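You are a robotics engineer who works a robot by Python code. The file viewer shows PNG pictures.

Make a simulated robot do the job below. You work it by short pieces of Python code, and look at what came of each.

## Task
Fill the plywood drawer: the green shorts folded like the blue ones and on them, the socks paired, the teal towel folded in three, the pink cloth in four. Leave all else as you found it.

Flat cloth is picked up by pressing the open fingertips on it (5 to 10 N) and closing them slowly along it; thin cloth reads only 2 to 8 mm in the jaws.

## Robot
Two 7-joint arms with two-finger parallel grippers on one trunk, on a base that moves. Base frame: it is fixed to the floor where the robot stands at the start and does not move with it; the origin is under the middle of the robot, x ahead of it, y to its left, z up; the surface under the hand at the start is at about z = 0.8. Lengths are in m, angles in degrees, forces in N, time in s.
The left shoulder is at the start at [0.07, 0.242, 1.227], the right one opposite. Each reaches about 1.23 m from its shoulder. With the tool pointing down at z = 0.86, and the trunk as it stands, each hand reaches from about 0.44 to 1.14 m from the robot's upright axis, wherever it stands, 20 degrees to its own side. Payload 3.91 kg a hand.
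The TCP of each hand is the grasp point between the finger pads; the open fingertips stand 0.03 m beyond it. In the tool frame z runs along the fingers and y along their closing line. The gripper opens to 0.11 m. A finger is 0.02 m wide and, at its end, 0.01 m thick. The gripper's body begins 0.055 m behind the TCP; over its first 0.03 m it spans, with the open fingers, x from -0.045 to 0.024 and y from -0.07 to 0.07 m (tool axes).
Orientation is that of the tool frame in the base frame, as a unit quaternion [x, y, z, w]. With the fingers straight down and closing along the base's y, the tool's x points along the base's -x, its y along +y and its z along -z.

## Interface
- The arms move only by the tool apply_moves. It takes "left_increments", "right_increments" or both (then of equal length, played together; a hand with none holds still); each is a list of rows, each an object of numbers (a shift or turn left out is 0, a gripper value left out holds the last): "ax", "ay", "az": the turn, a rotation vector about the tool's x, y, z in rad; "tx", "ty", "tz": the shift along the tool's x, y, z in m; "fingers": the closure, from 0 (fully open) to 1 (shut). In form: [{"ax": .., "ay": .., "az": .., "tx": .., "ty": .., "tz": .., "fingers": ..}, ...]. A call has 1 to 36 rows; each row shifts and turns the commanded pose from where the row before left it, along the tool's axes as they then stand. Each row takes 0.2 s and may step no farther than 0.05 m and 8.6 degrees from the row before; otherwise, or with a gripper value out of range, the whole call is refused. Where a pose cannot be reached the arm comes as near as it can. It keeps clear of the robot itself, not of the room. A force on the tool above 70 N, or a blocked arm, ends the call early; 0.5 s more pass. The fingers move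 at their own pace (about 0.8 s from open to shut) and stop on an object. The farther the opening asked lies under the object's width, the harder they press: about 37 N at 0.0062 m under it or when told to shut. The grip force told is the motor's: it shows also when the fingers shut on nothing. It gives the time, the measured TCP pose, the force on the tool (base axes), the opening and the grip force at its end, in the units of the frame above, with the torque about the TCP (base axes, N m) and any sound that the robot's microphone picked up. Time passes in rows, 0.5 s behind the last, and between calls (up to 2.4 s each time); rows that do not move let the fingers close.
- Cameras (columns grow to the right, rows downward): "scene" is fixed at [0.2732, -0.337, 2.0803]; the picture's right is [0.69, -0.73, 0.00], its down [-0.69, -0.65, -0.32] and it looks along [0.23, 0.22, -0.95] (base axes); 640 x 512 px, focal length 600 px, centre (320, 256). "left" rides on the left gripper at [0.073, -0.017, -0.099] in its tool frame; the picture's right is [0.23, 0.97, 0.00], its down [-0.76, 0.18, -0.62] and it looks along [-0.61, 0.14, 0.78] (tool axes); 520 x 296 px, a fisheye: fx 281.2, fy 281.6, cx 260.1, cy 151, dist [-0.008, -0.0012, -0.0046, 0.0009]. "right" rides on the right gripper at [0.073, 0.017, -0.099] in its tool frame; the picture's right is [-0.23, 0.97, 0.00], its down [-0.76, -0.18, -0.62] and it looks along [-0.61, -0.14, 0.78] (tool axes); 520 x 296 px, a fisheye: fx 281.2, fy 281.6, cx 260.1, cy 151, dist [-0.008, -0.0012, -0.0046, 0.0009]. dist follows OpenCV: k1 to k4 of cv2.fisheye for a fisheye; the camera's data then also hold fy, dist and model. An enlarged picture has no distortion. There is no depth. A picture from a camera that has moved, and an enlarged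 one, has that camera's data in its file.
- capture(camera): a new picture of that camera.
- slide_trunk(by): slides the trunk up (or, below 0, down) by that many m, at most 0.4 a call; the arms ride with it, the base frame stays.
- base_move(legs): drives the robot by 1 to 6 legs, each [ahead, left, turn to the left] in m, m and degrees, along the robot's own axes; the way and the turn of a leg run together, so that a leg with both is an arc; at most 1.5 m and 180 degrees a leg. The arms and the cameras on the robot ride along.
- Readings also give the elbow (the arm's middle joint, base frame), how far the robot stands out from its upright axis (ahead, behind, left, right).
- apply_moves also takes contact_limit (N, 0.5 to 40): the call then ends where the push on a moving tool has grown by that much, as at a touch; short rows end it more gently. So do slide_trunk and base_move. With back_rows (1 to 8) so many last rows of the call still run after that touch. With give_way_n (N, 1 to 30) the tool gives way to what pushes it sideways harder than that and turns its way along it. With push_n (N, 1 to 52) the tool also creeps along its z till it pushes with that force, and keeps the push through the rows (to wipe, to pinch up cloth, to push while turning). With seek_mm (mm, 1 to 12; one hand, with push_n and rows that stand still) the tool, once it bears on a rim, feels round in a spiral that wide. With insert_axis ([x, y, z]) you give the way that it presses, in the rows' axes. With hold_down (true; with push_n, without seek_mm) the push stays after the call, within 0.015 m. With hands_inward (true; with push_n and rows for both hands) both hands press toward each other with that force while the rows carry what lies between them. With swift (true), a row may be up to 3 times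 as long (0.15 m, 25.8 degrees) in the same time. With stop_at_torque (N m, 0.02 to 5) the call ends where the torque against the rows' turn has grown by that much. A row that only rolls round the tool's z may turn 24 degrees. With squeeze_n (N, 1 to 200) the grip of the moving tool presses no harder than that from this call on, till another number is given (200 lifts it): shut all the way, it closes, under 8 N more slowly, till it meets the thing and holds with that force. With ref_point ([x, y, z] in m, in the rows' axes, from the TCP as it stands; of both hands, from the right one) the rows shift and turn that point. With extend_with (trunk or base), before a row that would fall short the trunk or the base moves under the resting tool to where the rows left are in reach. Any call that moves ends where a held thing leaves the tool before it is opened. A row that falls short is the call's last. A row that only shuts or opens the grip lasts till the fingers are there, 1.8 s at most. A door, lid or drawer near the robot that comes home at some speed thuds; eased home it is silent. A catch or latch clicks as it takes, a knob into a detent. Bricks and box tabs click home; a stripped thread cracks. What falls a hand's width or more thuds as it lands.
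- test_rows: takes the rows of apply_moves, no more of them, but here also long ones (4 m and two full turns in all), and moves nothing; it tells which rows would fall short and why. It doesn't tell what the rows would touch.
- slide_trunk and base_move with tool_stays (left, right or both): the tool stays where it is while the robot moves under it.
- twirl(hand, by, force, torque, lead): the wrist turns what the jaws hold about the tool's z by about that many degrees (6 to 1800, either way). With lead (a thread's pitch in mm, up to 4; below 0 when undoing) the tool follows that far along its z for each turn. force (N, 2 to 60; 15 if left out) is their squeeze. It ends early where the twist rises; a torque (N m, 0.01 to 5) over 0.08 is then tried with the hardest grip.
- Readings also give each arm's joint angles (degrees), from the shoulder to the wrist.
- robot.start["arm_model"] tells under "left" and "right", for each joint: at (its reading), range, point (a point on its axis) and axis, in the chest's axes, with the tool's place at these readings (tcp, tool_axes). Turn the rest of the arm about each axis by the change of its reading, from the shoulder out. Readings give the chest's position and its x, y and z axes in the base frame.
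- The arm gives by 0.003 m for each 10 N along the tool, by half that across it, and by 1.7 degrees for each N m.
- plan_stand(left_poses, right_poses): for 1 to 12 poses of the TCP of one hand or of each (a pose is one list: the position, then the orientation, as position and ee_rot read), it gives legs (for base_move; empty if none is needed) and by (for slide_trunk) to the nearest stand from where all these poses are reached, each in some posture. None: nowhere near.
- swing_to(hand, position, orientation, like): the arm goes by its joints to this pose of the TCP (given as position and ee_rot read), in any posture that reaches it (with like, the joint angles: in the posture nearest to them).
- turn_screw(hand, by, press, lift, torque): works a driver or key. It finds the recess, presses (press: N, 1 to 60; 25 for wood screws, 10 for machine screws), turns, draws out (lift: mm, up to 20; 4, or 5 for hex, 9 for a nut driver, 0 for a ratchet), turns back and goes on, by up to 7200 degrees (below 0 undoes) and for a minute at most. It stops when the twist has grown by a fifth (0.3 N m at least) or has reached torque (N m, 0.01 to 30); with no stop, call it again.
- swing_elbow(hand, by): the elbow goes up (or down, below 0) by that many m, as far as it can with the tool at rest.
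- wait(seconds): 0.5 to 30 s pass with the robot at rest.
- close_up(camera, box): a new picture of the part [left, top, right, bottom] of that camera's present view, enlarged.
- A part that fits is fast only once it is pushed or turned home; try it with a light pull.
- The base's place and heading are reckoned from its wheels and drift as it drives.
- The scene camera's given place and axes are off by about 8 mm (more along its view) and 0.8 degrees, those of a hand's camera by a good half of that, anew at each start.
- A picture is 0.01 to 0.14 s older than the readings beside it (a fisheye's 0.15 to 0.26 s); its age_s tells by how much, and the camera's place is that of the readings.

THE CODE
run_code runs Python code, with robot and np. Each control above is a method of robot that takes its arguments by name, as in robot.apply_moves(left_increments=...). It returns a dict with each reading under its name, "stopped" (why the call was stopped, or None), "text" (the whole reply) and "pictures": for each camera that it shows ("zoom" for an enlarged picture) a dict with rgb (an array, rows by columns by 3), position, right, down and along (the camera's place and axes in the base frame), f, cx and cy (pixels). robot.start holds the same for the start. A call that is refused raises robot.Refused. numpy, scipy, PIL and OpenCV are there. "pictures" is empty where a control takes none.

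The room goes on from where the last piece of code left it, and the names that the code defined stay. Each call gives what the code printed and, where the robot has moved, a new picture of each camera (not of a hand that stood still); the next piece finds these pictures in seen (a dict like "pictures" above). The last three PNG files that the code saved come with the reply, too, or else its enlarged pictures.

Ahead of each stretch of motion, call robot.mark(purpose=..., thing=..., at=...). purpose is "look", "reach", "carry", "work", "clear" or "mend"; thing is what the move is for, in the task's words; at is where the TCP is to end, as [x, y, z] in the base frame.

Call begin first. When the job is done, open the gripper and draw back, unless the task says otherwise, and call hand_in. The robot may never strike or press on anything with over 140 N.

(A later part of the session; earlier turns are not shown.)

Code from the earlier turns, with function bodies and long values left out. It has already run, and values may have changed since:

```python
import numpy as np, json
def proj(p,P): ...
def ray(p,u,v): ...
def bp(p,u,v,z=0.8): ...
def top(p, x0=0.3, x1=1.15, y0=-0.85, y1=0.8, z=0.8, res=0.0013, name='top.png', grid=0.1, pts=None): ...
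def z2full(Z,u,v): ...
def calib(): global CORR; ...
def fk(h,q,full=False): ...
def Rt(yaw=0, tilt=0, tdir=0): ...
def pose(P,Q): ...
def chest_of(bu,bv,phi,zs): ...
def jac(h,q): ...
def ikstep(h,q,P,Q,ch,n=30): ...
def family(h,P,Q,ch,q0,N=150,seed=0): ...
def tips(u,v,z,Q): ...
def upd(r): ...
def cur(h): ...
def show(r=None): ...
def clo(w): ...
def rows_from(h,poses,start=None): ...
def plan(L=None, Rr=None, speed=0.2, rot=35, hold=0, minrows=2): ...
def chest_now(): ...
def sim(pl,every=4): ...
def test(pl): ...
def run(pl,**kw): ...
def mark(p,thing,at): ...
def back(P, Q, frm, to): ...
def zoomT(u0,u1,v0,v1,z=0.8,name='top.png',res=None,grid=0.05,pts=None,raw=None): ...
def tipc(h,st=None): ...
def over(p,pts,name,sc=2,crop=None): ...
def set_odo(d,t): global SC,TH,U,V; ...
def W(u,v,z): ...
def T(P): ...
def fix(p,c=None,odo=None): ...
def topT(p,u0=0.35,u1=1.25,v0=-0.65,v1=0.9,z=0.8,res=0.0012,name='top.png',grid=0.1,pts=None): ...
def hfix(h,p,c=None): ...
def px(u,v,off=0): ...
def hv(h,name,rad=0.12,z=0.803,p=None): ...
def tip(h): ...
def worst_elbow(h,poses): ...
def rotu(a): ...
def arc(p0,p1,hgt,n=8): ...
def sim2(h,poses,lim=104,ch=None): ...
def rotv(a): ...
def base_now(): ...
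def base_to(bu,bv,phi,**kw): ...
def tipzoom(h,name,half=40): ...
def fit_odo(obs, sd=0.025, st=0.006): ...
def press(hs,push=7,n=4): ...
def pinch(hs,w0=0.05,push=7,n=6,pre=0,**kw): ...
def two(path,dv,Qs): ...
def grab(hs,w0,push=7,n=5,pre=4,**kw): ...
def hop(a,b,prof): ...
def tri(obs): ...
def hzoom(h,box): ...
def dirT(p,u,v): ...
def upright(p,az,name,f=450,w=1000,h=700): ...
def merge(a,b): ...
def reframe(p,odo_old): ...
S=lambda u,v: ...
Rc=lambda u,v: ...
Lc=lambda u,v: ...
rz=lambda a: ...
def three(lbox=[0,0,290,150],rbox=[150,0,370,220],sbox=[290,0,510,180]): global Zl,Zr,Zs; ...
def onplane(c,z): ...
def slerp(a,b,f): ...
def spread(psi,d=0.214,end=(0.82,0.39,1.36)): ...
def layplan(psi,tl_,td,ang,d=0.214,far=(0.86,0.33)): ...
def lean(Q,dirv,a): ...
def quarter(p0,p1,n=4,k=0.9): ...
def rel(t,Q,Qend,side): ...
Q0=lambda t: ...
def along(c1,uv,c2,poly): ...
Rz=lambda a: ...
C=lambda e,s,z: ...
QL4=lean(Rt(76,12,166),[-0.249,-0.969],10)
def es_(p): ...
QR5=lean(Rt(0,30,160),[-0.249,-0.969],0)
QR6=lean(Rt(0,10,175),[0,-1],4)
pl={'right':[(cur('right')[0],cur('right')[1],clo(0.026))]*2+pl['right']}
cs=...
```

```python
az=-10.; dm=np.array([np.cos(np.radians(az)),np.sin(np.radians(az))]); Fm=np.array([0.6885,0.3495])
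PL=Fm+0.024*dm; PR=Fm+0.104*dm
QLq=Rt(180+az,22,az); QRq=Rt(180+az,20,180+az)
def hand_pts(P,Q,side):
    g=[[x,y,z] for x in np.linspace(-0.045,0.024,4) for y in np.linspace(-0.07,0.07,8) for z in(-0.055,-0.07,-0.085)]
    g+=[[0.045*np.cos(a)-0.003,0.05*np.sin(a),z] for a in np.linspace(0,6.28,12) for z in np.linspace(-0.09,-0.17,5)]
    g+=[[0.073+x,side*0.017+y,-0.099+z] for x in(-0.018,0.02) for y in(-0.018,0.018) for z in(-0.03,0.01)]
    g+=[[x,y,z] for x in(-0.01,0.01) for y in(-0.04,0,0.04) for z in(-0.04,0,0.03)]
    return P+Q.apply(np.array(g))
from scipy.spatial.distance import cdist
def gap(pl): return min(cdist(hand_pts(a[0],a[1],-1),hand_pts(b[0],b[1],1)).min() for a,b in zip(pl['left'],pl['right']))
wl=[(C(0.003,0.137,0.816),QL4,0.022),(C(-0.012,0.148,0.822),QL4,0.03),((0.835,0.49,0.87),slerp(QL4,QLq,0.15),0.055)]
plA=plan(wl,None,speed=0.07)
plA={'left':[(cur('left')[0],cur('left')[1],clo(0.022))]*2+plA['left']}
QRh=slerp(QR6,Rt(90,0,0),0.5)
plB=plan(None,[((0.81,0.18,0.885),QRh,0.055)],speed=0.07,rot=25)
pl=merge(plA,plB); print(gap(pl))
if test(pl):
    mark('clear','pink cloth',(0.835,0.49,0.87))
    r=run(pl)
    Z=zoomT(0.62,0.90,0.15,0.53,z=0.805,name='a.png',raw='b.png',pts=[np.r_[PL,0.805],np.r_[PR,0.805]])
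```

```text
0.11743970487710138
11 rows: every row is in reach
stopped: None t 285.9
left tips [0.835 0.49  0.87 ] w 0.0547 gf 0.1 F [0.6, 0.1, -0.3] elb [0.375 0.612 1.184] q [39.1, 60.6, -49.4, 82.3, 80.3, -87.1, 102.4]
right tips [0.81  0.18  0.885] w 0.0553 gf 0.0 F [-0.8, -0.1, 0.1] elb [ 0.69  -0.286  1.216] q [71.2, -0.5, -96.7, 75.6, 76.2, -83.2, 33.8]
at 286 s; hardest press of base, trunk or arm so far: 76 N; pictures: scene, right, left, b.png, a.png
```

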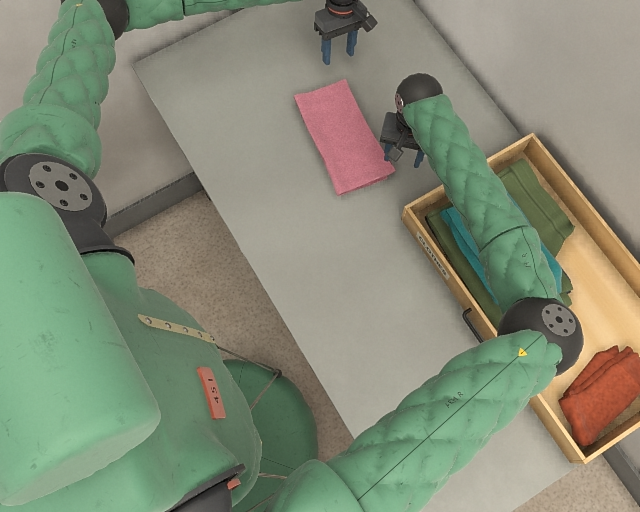

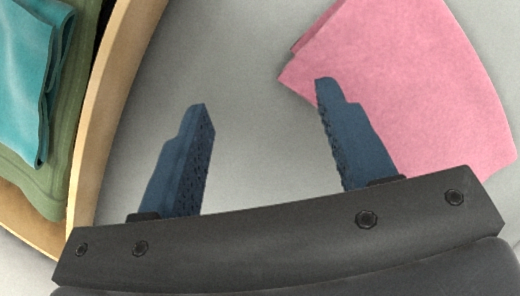

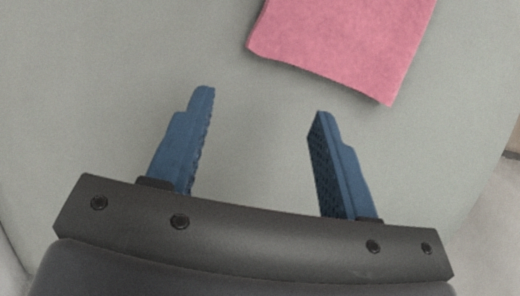

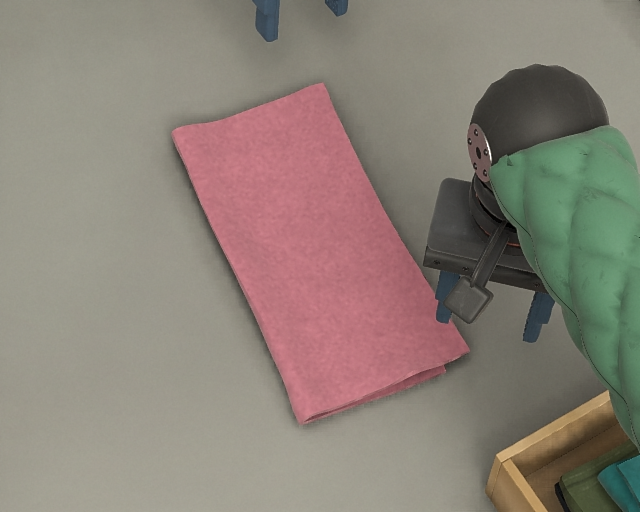

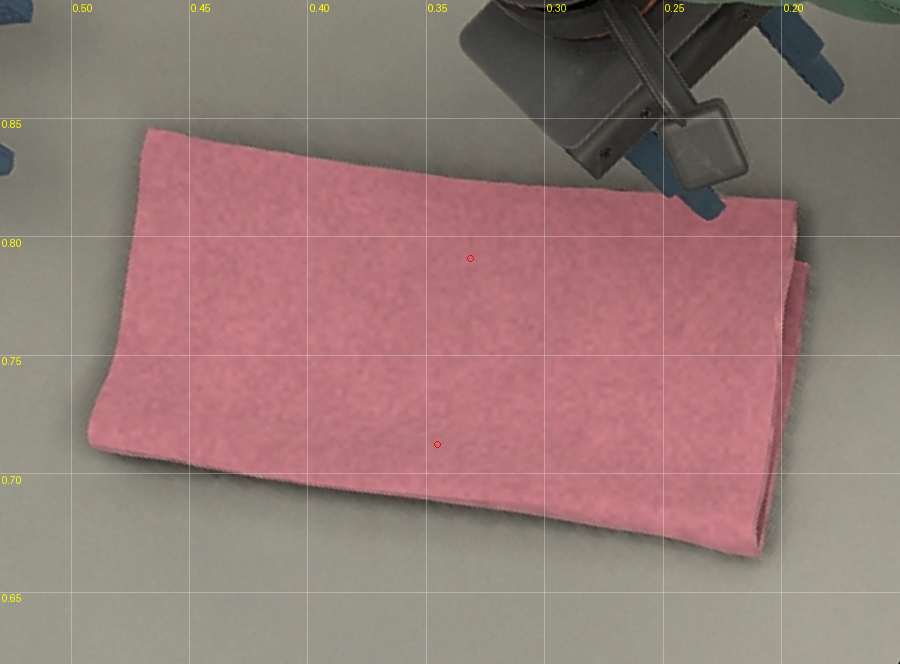

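```python
QLn=cur('left')[1]; QRn=cur('right')[1]
wl=[((0.735,0.44,0.875),slerp(QLn,QLq,0.6),0.055),(np.r_[PL-0.014*dm+[0,0.004],0.845],QLq,0.055),(np.r_[PL,0.8145],QLq,0.055)]
wr=[((0.825,0.26,0.885),slerp(QRn,QRq,0.65),0.055),(np.r_[PR+0.012*dm+[0,-0.004],0.845],QRq,0.055),(np.r_[PR,0.8135],QRq,0.055)]
pl=plan(wl,wr,speed=0.12,rot=38); print('gap',gap(pl)); ok=test(pl)
for h in('left','right'):
    el,qs,es=sim2(h,pl[h]); print(el.min(0),el.max(0),qs.min(0).round(),qs.max(0).round(),es.max(),qs[-1].round())
# later carry
def pair(c,z,azm,tl=0,sep=0.080):
    d=np.array([np.cos(np.radians(azm)),np.sin(np.radians(azm))]); n=np.array([-d[1],d[0]])
    QL_=lean(Rt(180+azm,22,azm),n,tl); QR_=lean(Rt(180+azm,20,180+azm),n,tl)
    return (np.r_[np.array(c)-sep/2*d,z],QL_),(np.r_[np.array(c)+sep/2*d,z],QR_)
c0=(PL+PR)/2
ws=[pair(c0,0.95,az),pair((0.76,0.25),1.04,-25),pair((0.79,-0.05),1.06,-65),pair((0.79,-0.325),1.03,-90),pair((0.785,-0.325),0.95,-90),pair((0.90,-0.325),0.835,-90,-22)]
pl2=plan(wl+[w[0] for w in ws],wr+[w[1] for w in ws],speed=0.15,rot=38); print('gap',gap(pl2)); test(pl2)
for h in('left','right'):
    el,qs,es=sim2(h,pl2[h]); print(el.min(0),el.max(0),qs.min(0).round(),qs.max(0).round(),es.max()); print(el[::5].round(2))
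```

```text
gap 0.04220078353551788
20 rows: every row is in reach
[0.142 0.353 0.887] [0.377 0.675 1.244] [ -8.  21. -49.  82.  26. -90. 104.] [ 39.  75.  10. 119.  82. -57. 172.] 0.0017829986091493903 [ -7.  21.   9. 115.  26. -87. 171.]
[ 0.616 -0.275  1.173] [ 0.69  -0.088  1.214] [  64.  -22.  -97.   37.   77.  -82. -112.] [ 71.  -1. -93.  73.  91. -77.  29.] 6.78543905337179e-06 [  64.  -22.  -95.   37.   90.  -80. -112.]
gap 0.03950103774742386
56 rows: every row is in reach
[0.142 0.108 0.885] [0.584 0.676 1.246] [  -8.   -3.  -54.   57.   26. -104.  104.] [ 46.  75.  13. 129.  82. -57. 172.] 0.14697429487645303
[[0.38 0.62 1.18]
 [0.31 0.65 1.21]
 [0.26 0.67 1.24]
 [0.15 0.44 0.93]
 [0.17 0.35 0.89]
 [0.26 0.41 0.92]
 [0.33 0.44 0.95]
 [0.43 0.41 0.98]
 [0.52 0.31 0.99]
 [0.56 0.19 1.01]
 [0.53 0.19 0.98]
 [0.58 0.11 1.04]]
[ 0.44  -0.792  1.176] [ 0.707 -0.091  1.302] [  62.  -21.  -97.   37.   77.  -86. -111.] [ 76.  64. -81. 113. 104. -63.  29.] 1.7970705677092044e-05
[[ 0.69 -0.28  1.21]
 [ 0.69 -0.26  1.21]
 [ 0.68 -0.21  1.21]
 [ 0.64 -0.13  1.19]
 [ 0.64 -0.12  1.2 ]
 [ 0.7  -0.23  1.26]
 [ 0.7  -0.39  1.26]
 [ 0.66 -0.55  1.27]
 [ 0.56 -0.7   1.28]
 [ 0.45 -0.79  1.3 ]
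 [ 0.46 -0.77  1.26]
 [ 0.56 -0.66  1.2 ]]
at 286 s; hardest press of base, trunk or arm so far: 76 N; pictures: scene
```

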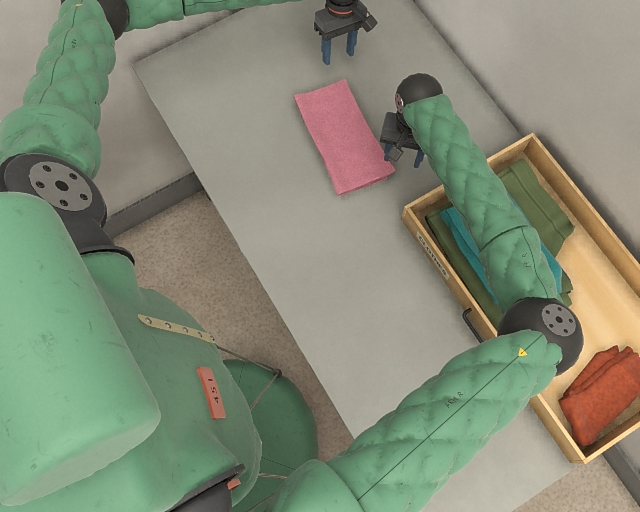

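```python
QLq=Rt(az,20,az)
wl=[((0.735,0.44,0.875),slerp(QLn,QLq,0.6),0.055),(np.r_[PL-0.014*dm+[0,0.004],0.845],QLq,0.055),(np.r_[PL,0.8145],QLq,0.055)]
pl=plan(wl,wr,speed=0.12,rot=38); print('gap',gap(pl)); ok=test(pl)
def pair(c,z,azm,tl=0,sep=0.080):
    d=np.array([np.cos(np.radians(azm)),np.sin(np.radians(azm))]); n=np.array([-d[1],d[0]])
    QL_=lean(Rt(azm,20,azm),n,tl); QR_=lean(Rt(180+azm,20,180+azm),n,tl)
    return (np.r_[np.array(c)-sep/2*d,z],QL_),(np.r_[np.array(c)+sep/2*d,z],QR_)
ws=[pair(c0,0.95,az),pair((0.76,0.25),1.04,-25),pair((0.79,-0.05),1.06,-65),pair((0.79,-0.325),1.03,-90),pair((0.785,-0.325),0.95,-90),pair((0.90,-0.325),0.835,-90,-22)]
pl2=plan(wl+[w[0] for w in ws],wr+[w[1] for w in ws],speed=0.15,rot=38); print('gap',gap(pl2)); test(pl2)
for h in('left',):
    el,qs,es=sim2(h,pl2[h]); print(el.min(0),el.max(0),qs.min(0).round(),qs.max(0).round(),es.max()); print(el[::5].round(2))
```

```text
gap 0.053580421074303546
20 rows: every row is in reach
gap 0.05113708601705609
56 rows: every row is in reach
[0.273 0.147 1.083] [0.644 0.682 1.283] [ 27.   2. -74.  56.  45. -87. -40.] [ 60.  78. -50. 129.  82. -54. 100.] 2.7592812347641055e-05
[[0.38 0.62 1.18]
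 [0.33 0.65 1.21]
 [0.29 0.67 1.24]
 [0.27 0.67 1.24]
 [0.28 0.67 1.24]
 [0.3  0.68 1.27]
 [0.39 0.63 1.21]
 [0.49 0.54 1.16]
 [0.59 0.41 1.14]
 [0.64 0.27 1.13]
 [0.62 0.25 1.09]
 [0.63 0.15 1.1 ]]
at 286 s; hardest press of base, trunk or arm so far: 76 N; pictures: scene
```

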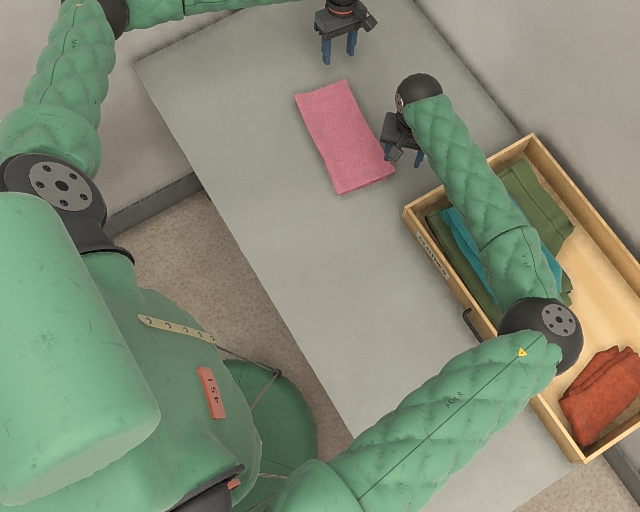

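```python
mark('reach','pink cloth',np.r_[PR,0.8135])
r=run(pl)
hv('left','a.png',rad=0.15,z=0.805); hv('right','b.png',rad=0.15,z=0.805)
```

```text
stopped: None t 290.5
left tips [0.712 0.346 0.814] w 0.0547 gf 0.1 F [-0.4, -0.5, 0.1] elb [0.278 0.655 1.218] q [26.0, 71.2, -60.5, 116.1, 43.6, -54.1, 41.8]
right tips [0.791 0.332 0.813] w 0.0553 gf 0.2 F [-0.2, -0.4, 0.3] elb [ 0.619 -0.104  1.171] q [63.4, -20.5, -93.6, 40.0, 88.0, -80.7, -109.9]
at 290 s; hardest press of base, trunk or arm so far: 76 N; pictures: scene, right, left, a.png, b.png
```

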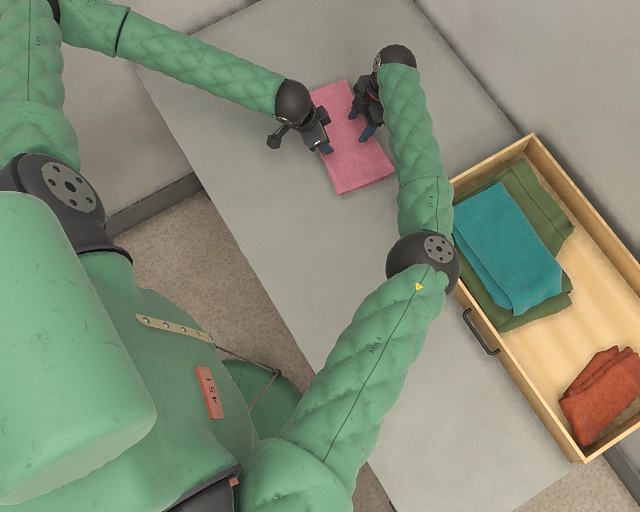

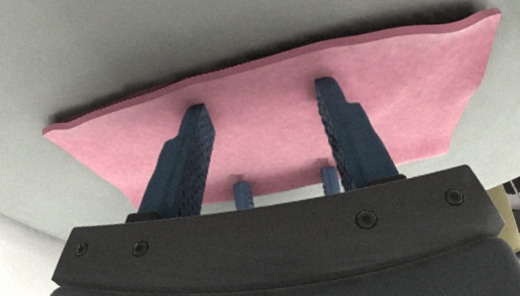

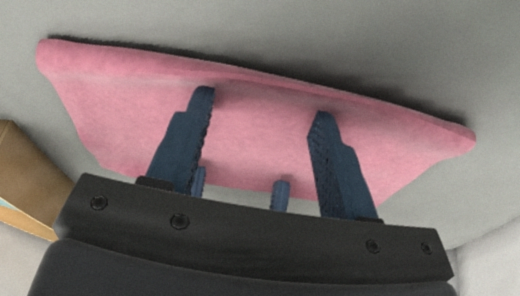

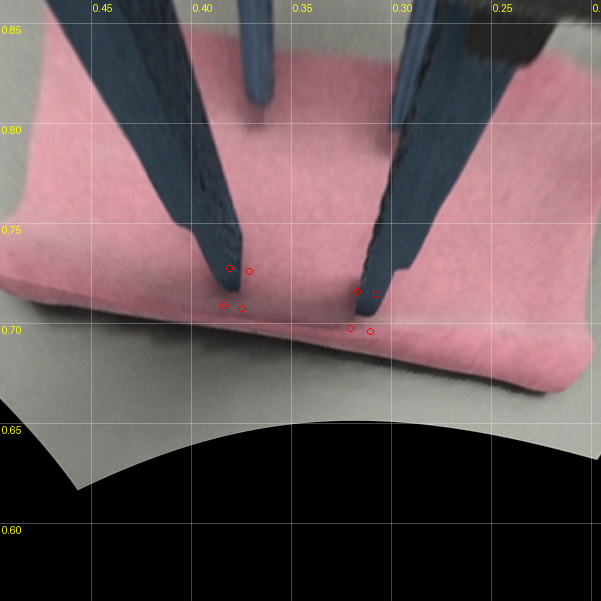

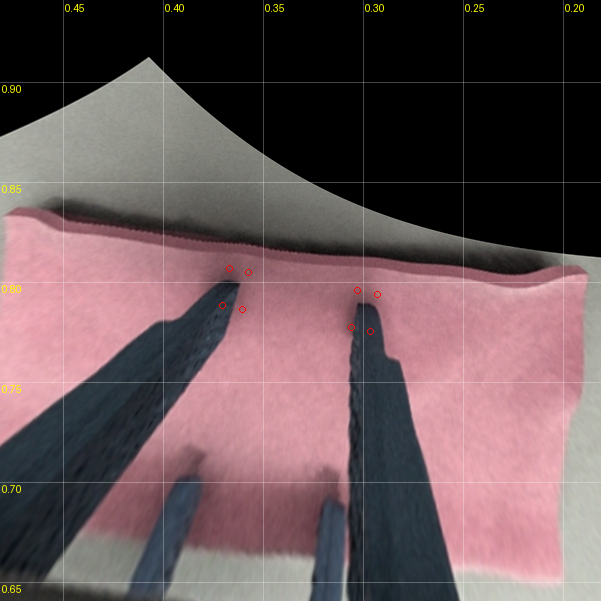

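```python
mark('reach','pink cloth',np.r_[PR,0.805])
r=grab({'left':(0,0),'right':(0,0)},0.055,push=9,n=5,pre=4)
three(lbox=[120,0,420,200],rbox=[120,0,420,200],sbox=[260,50,420,210])
```

```text
stopped: None t 294.4
left tips [0.715 0.345 0.81 ] w 0.0086 gf 34.9 F [-0.3, -1.5, 9.0] elb [0.281 0.654 1.213] q [26.0, 70.6, -60.4, 115.1, 43.8, -53.4, 40.9]
right tips [0.789 0.333 0.809] w 0.0099 gf 34.9 F [0.1, 0.3, 10.0] elb [ 0.615 -0.101  1.167] q [62.7, -20.9, -93.1, 38.9, 87.6, -80.7, -110.5]
at 294 s; hardest press of base, trunk or arm so far: 76 N; pictures: scene, right, left, a.png, b.png, c.png
```

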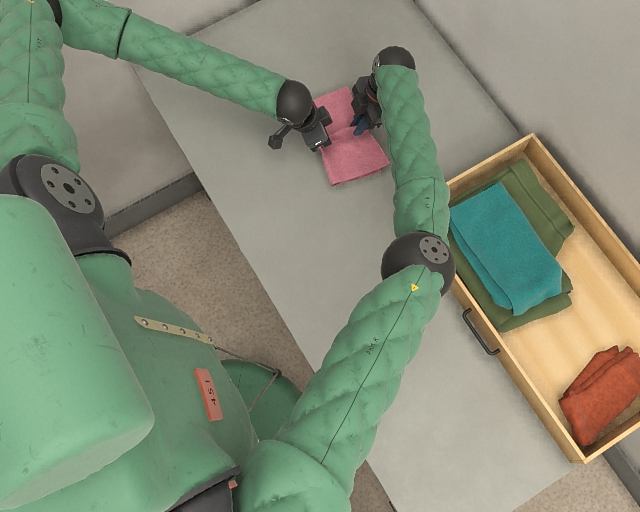

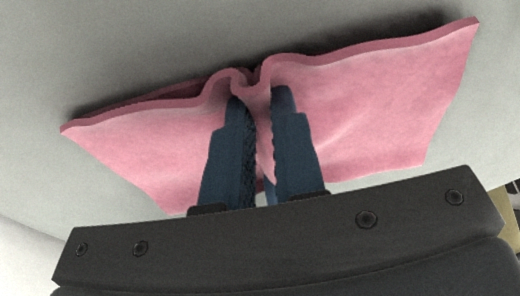

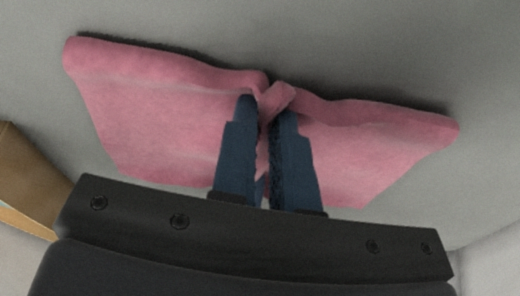

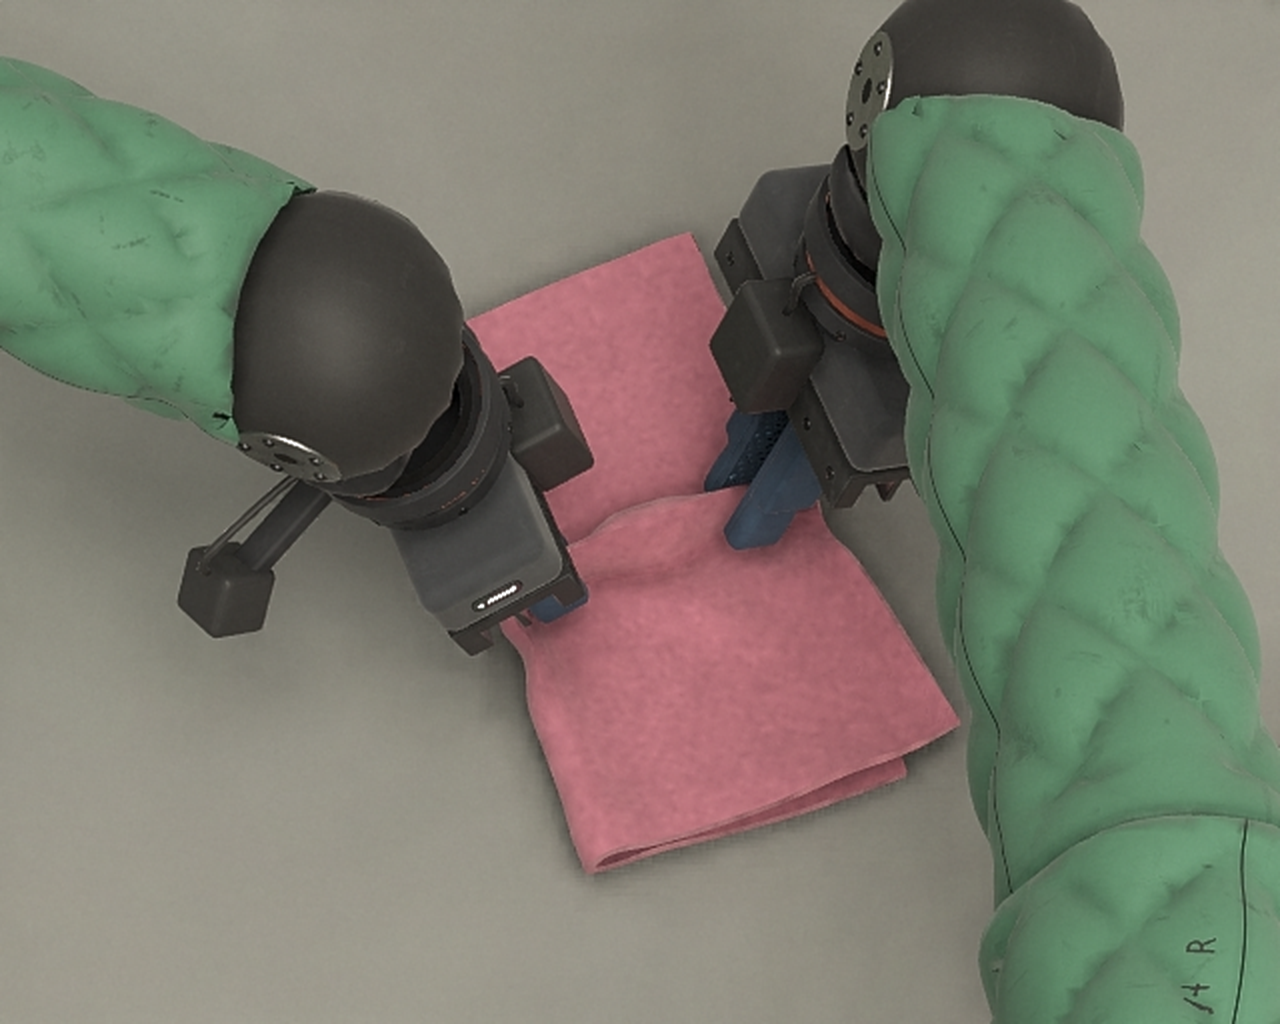

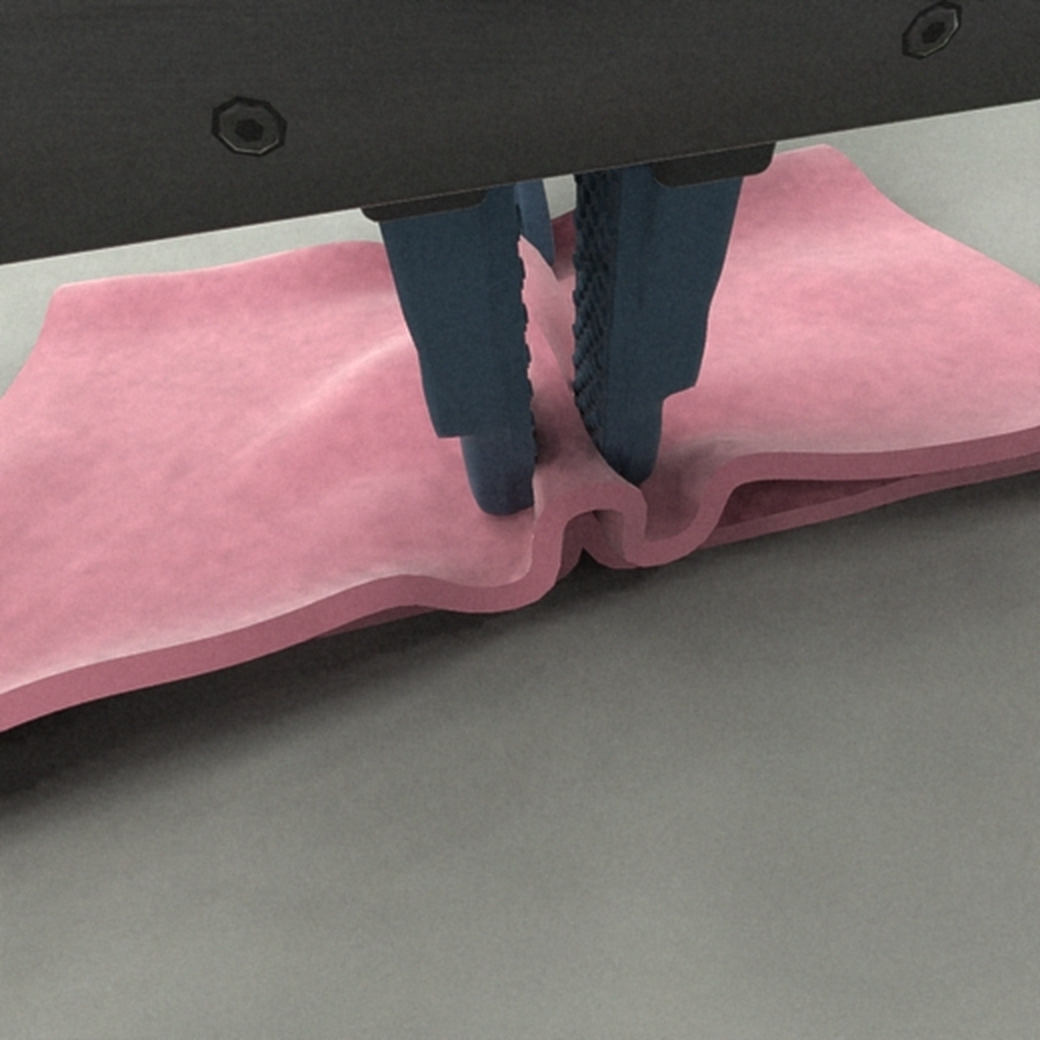

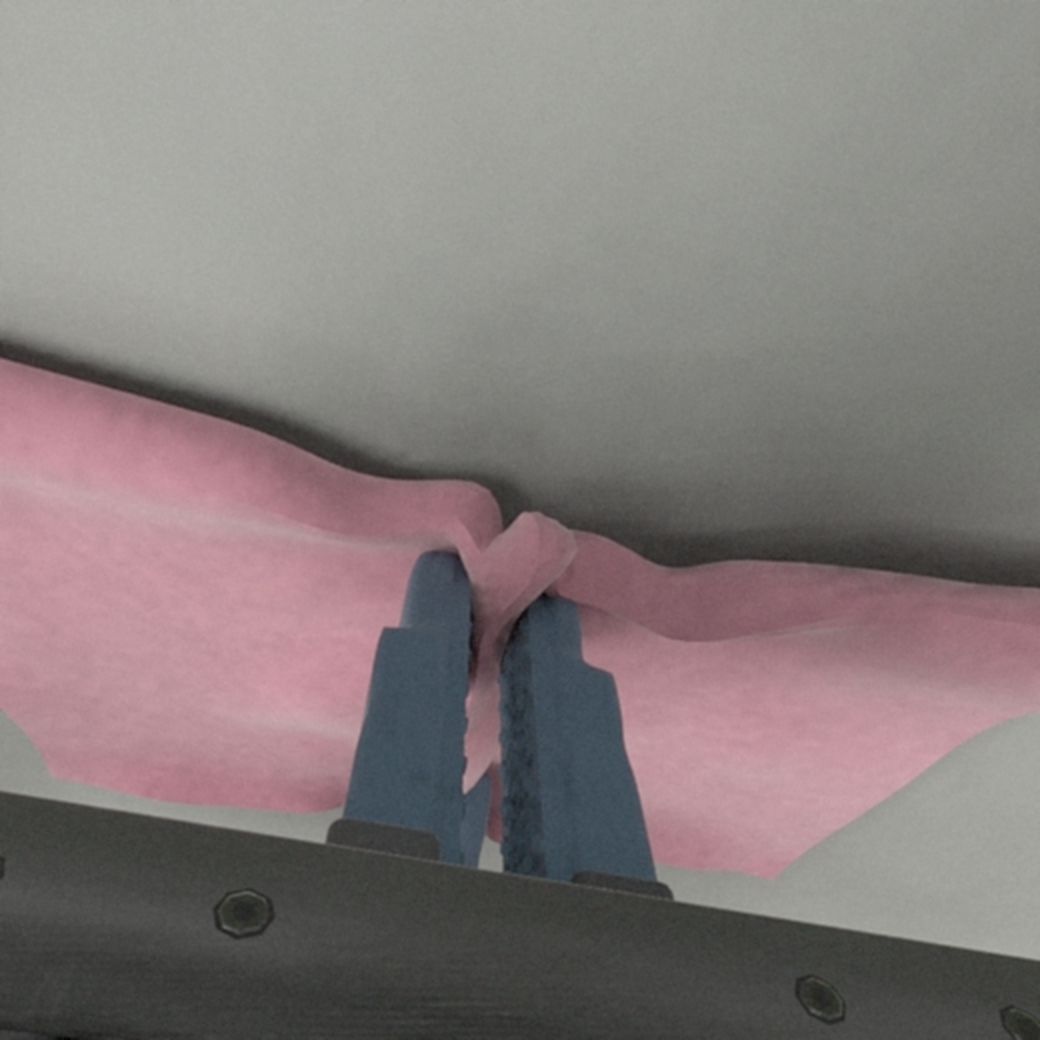

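```python
c0=(tip('left')[:2]+tip('right')[:2])/2
ws=[pair(c0,0.86,az,0,0.077),pair(c0,0.94,az,0,0.078),pair(c0+[0.003,-0.02],0.99,-14,0,0.078)]
pl=plan([w[0] for w in ws],[w[1] for w in ws],speed=0.10,hold=1)
if test(pl):
    mark('carry','pink cloth',(0.79,-0.365,0.96))
    r=run(pl)
    three(lbox=[120,0,420,200],rbox=[120,0,420,200],sbox=[260,20,420,180])
```

```text
12 rows: every row is in reach
stopped: None t 297.8
left tips [0.718 0.328 0.985] w 0.0086 gf 34.4 F [0.7, -0.8, -0.4] elb [0.274 0.674 1.283] q [34.2, 77.1, -53.6, 126.9, 57.7, -65.8, 36.9]
right tips [0.792 0.309 0.986] w 0.0088 gf 32.0 F [-1.8, 0.3, -0.4] elb [ 0.677 -0.183  1.238] q [72.3, -11.6, -87.0, 61.2, 91.2, -88.1, -93.7]
at 298 s; hardest press of base, trunk or arm so far: 76 N; pictures: scene, right, left, a.png, b.png, c.png
```

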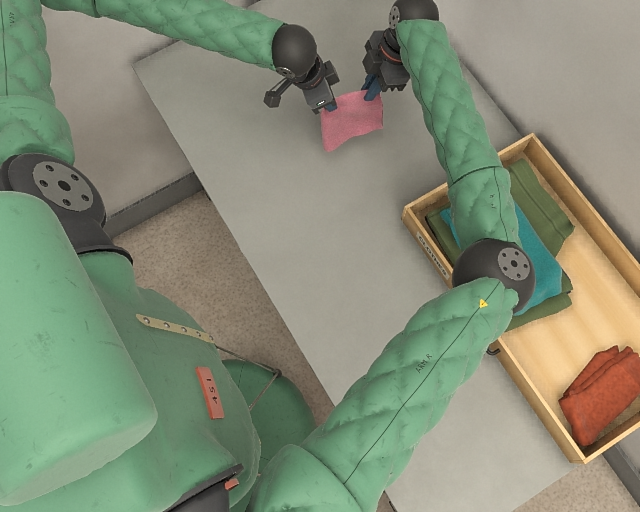

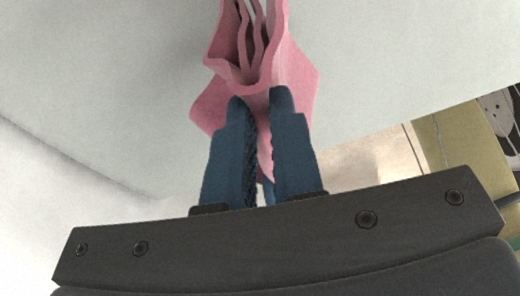

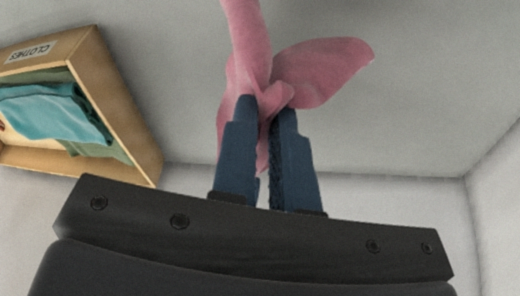

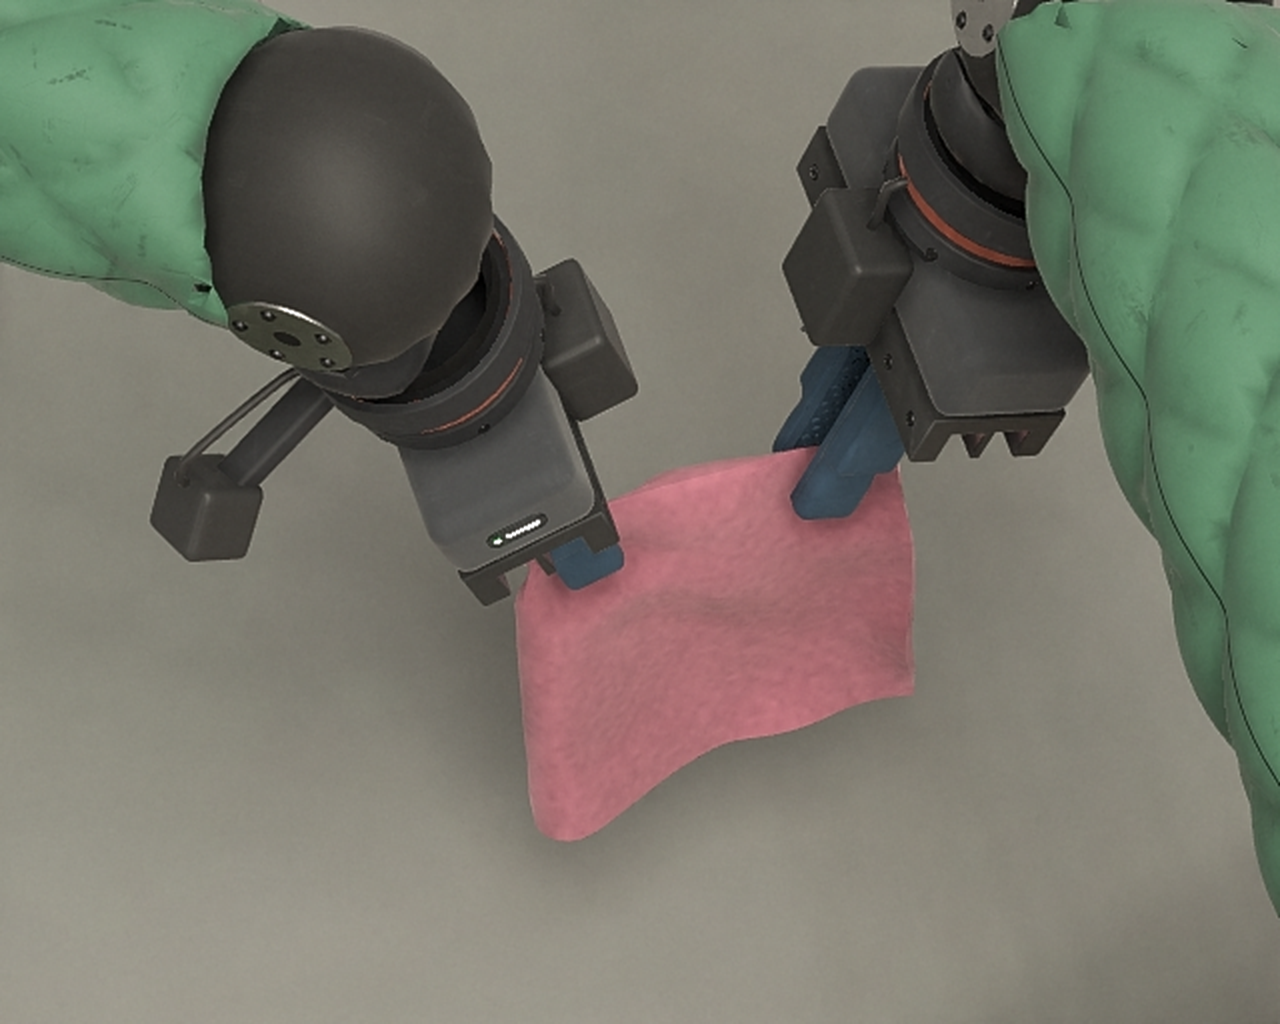

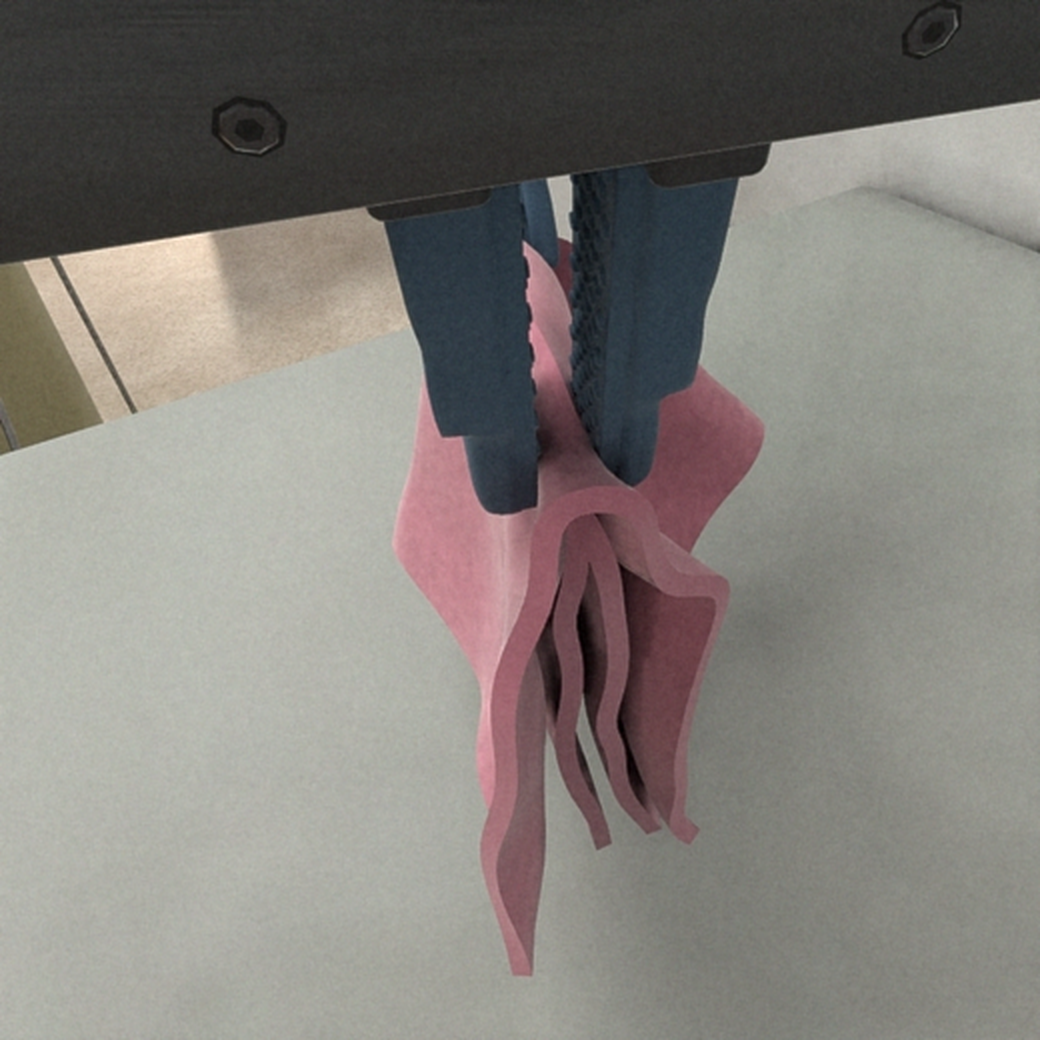

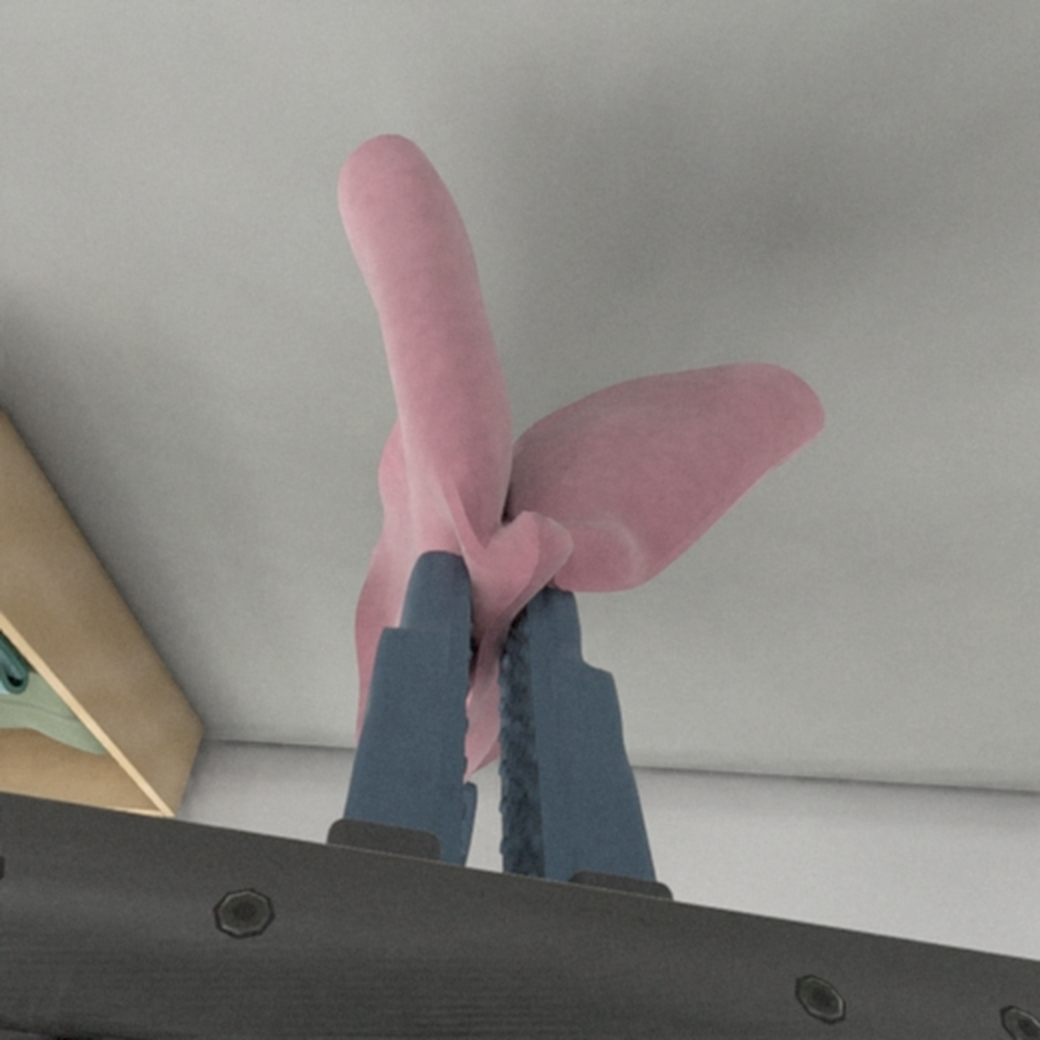

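```python
zoomT(0.72,1.14,-0.56,-0.14,z=0.815,name='a.png')
cv_=-0.321
ws=[pair((0.80,0.19),1.035,-28,0,0.078),pair((0.89,-0.03),1.045,-58,0,0.078),pair((0.975,-0.26),1.02,-86,0,0.078),pair((0.985,cv_),0.955,-90,0,0.078)]
wsB=[pair((0.965,cv_),0.926,-90,3,0.078),pair((0.925,cv_),0.903,-90,6,0.078),pair((0.875,cv_),0.865,-90,9,0.078),pair((0.838,cv_),0.843,-90,10,0.078),pair((0.820,cv_),0.835,-90,10,0.078)]
pl=plan([w[0] for w in ws],[w[1] for w in ws],speed=0.17,hold=1)
pl2=plan([w[0] for w in ws+wsB],[w[1] for w in ws+wsB],speed=0.17,hold=1)
print(gap(pl2)); ok=test(pl2)
for h in('left','right'):
    el,qs,es=sim2(h,pl2[h]); print(qs.min(0).round(),qs.max(0).round(),es.max()); print(el[::4].round(2),el[-1])
for h,sd in(('left',-1),('right',1)):
    P,Q,_=pl2[h][-1]; g=np.array([T(x) for x in hand_pts(P,Q,sd)]); print(h,'finger dir',T(W(0,0,0)+Q.apply([0,0,1])),'lowest over front wall',g[g[:,0]<0.775][:,2].min())
```

```text
0.04919354577500921
30 rows: every row is in reach
[ 35.   5. -78.  66.  49. -83. -37.] [ 64.  75. -53. 126.  71. -68.  35.] 1.1188785333681693e-05
[[0.29 0.68 1.26]
 [0.38 0.63 1.21]
 [0.48 0.55 1.17]
 [0.56 0.45 1.15]
 [0.64 0.33 1.16]
 [0.67 0.2  1.16]
 [0.63 0.22 1.11]
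 [0.59 0.26 1.06]] [0.593 0.256 1.06 ]
[ 52. -10. -87.  61.  73. -88. -93.] [ 74.  58. -76. 102.  93. -51. -48.] 8.299459945053191e-06
[[ 0.68 -0.19  1.24]
 [ 0.7  -0.32  1.25]
 [ 0.69 -0.44  1.25]
 [ 0.65 -0.55  1.25]
 [ 0.61 -0.63  1.26]
 [ 0.56 -0.68  1.25]
 [ 0.5  -0.72  1.22]
 [ 0.44 -0.76  1.21]] [ 0.442 -0.76   1.207]
left finger dir [ 0.163 -0.342 -0.925] lowest over front wall 0.8894649924928707
right finger dir [ 0.163  0.342 -0.925] lowest over front wall 0.8894649924928707
at 298 s; hardest press of base, trunk or arm so far: 76 N; pictures: scene, a.png
```

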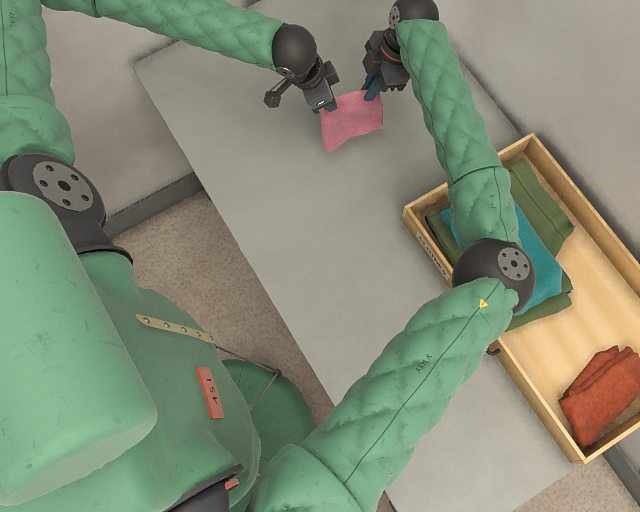

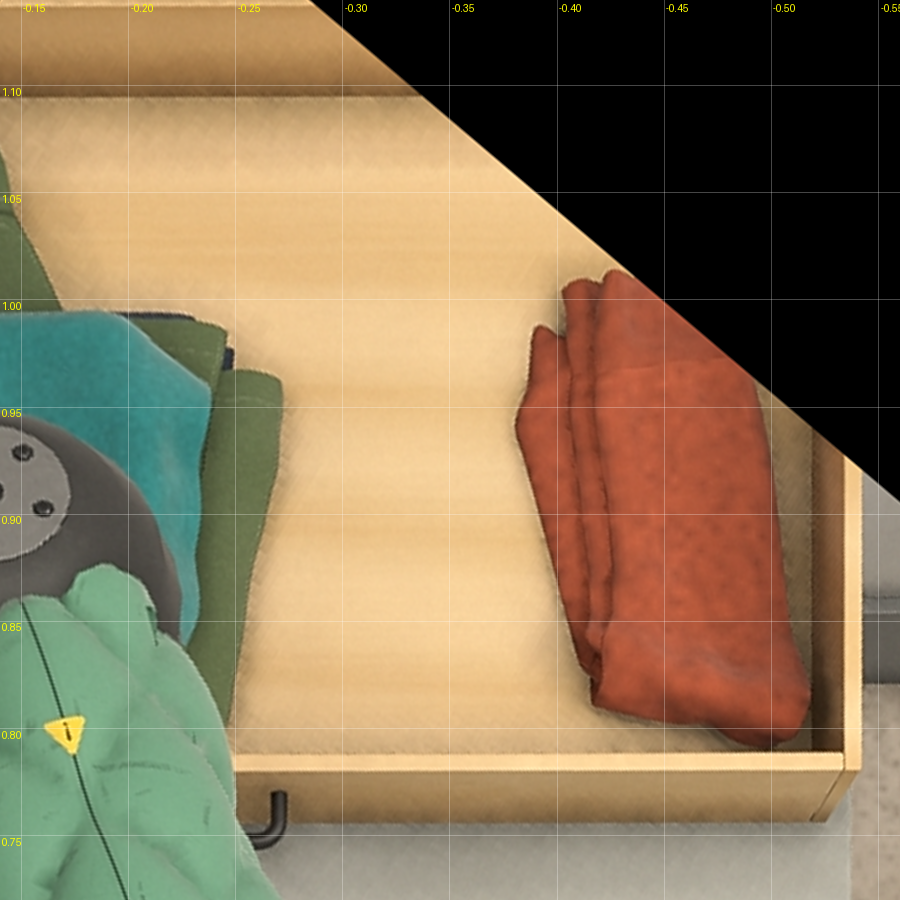

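```python
mark('carry','pink cloth',(0.82,-0.36,0.835))
r=run(pl)
three(lbox=[120,0,420,200],rbox=[120,0,420,200],sbox=[480,220,640,380])
```

```text
stopped: None t 304.4
left tips [ 0.983 -0.282  0.956] w 0.0079 gf 32.3 F [-0.4, -0.2, -0.7] elb [0.66  0.188 1.153] q [62.1, 7.0, -69.1, 69.2, 69.3, -77.9, -35.4]
right tips [ 0.985 -0.36   0.956] w 0.0083 gf 29.3 F [-0.4, -0.9, -1.3] elb [ 0.551 -0.695  1.24 ] q [66.1, 46.4, -77.0, 83.2, 90.6, -71.4, -57.6]
at 309 s; hardest press of base, trunk or arm so far: 76 N; pictures: scene, right, left, a.png, b.png, c.png
```

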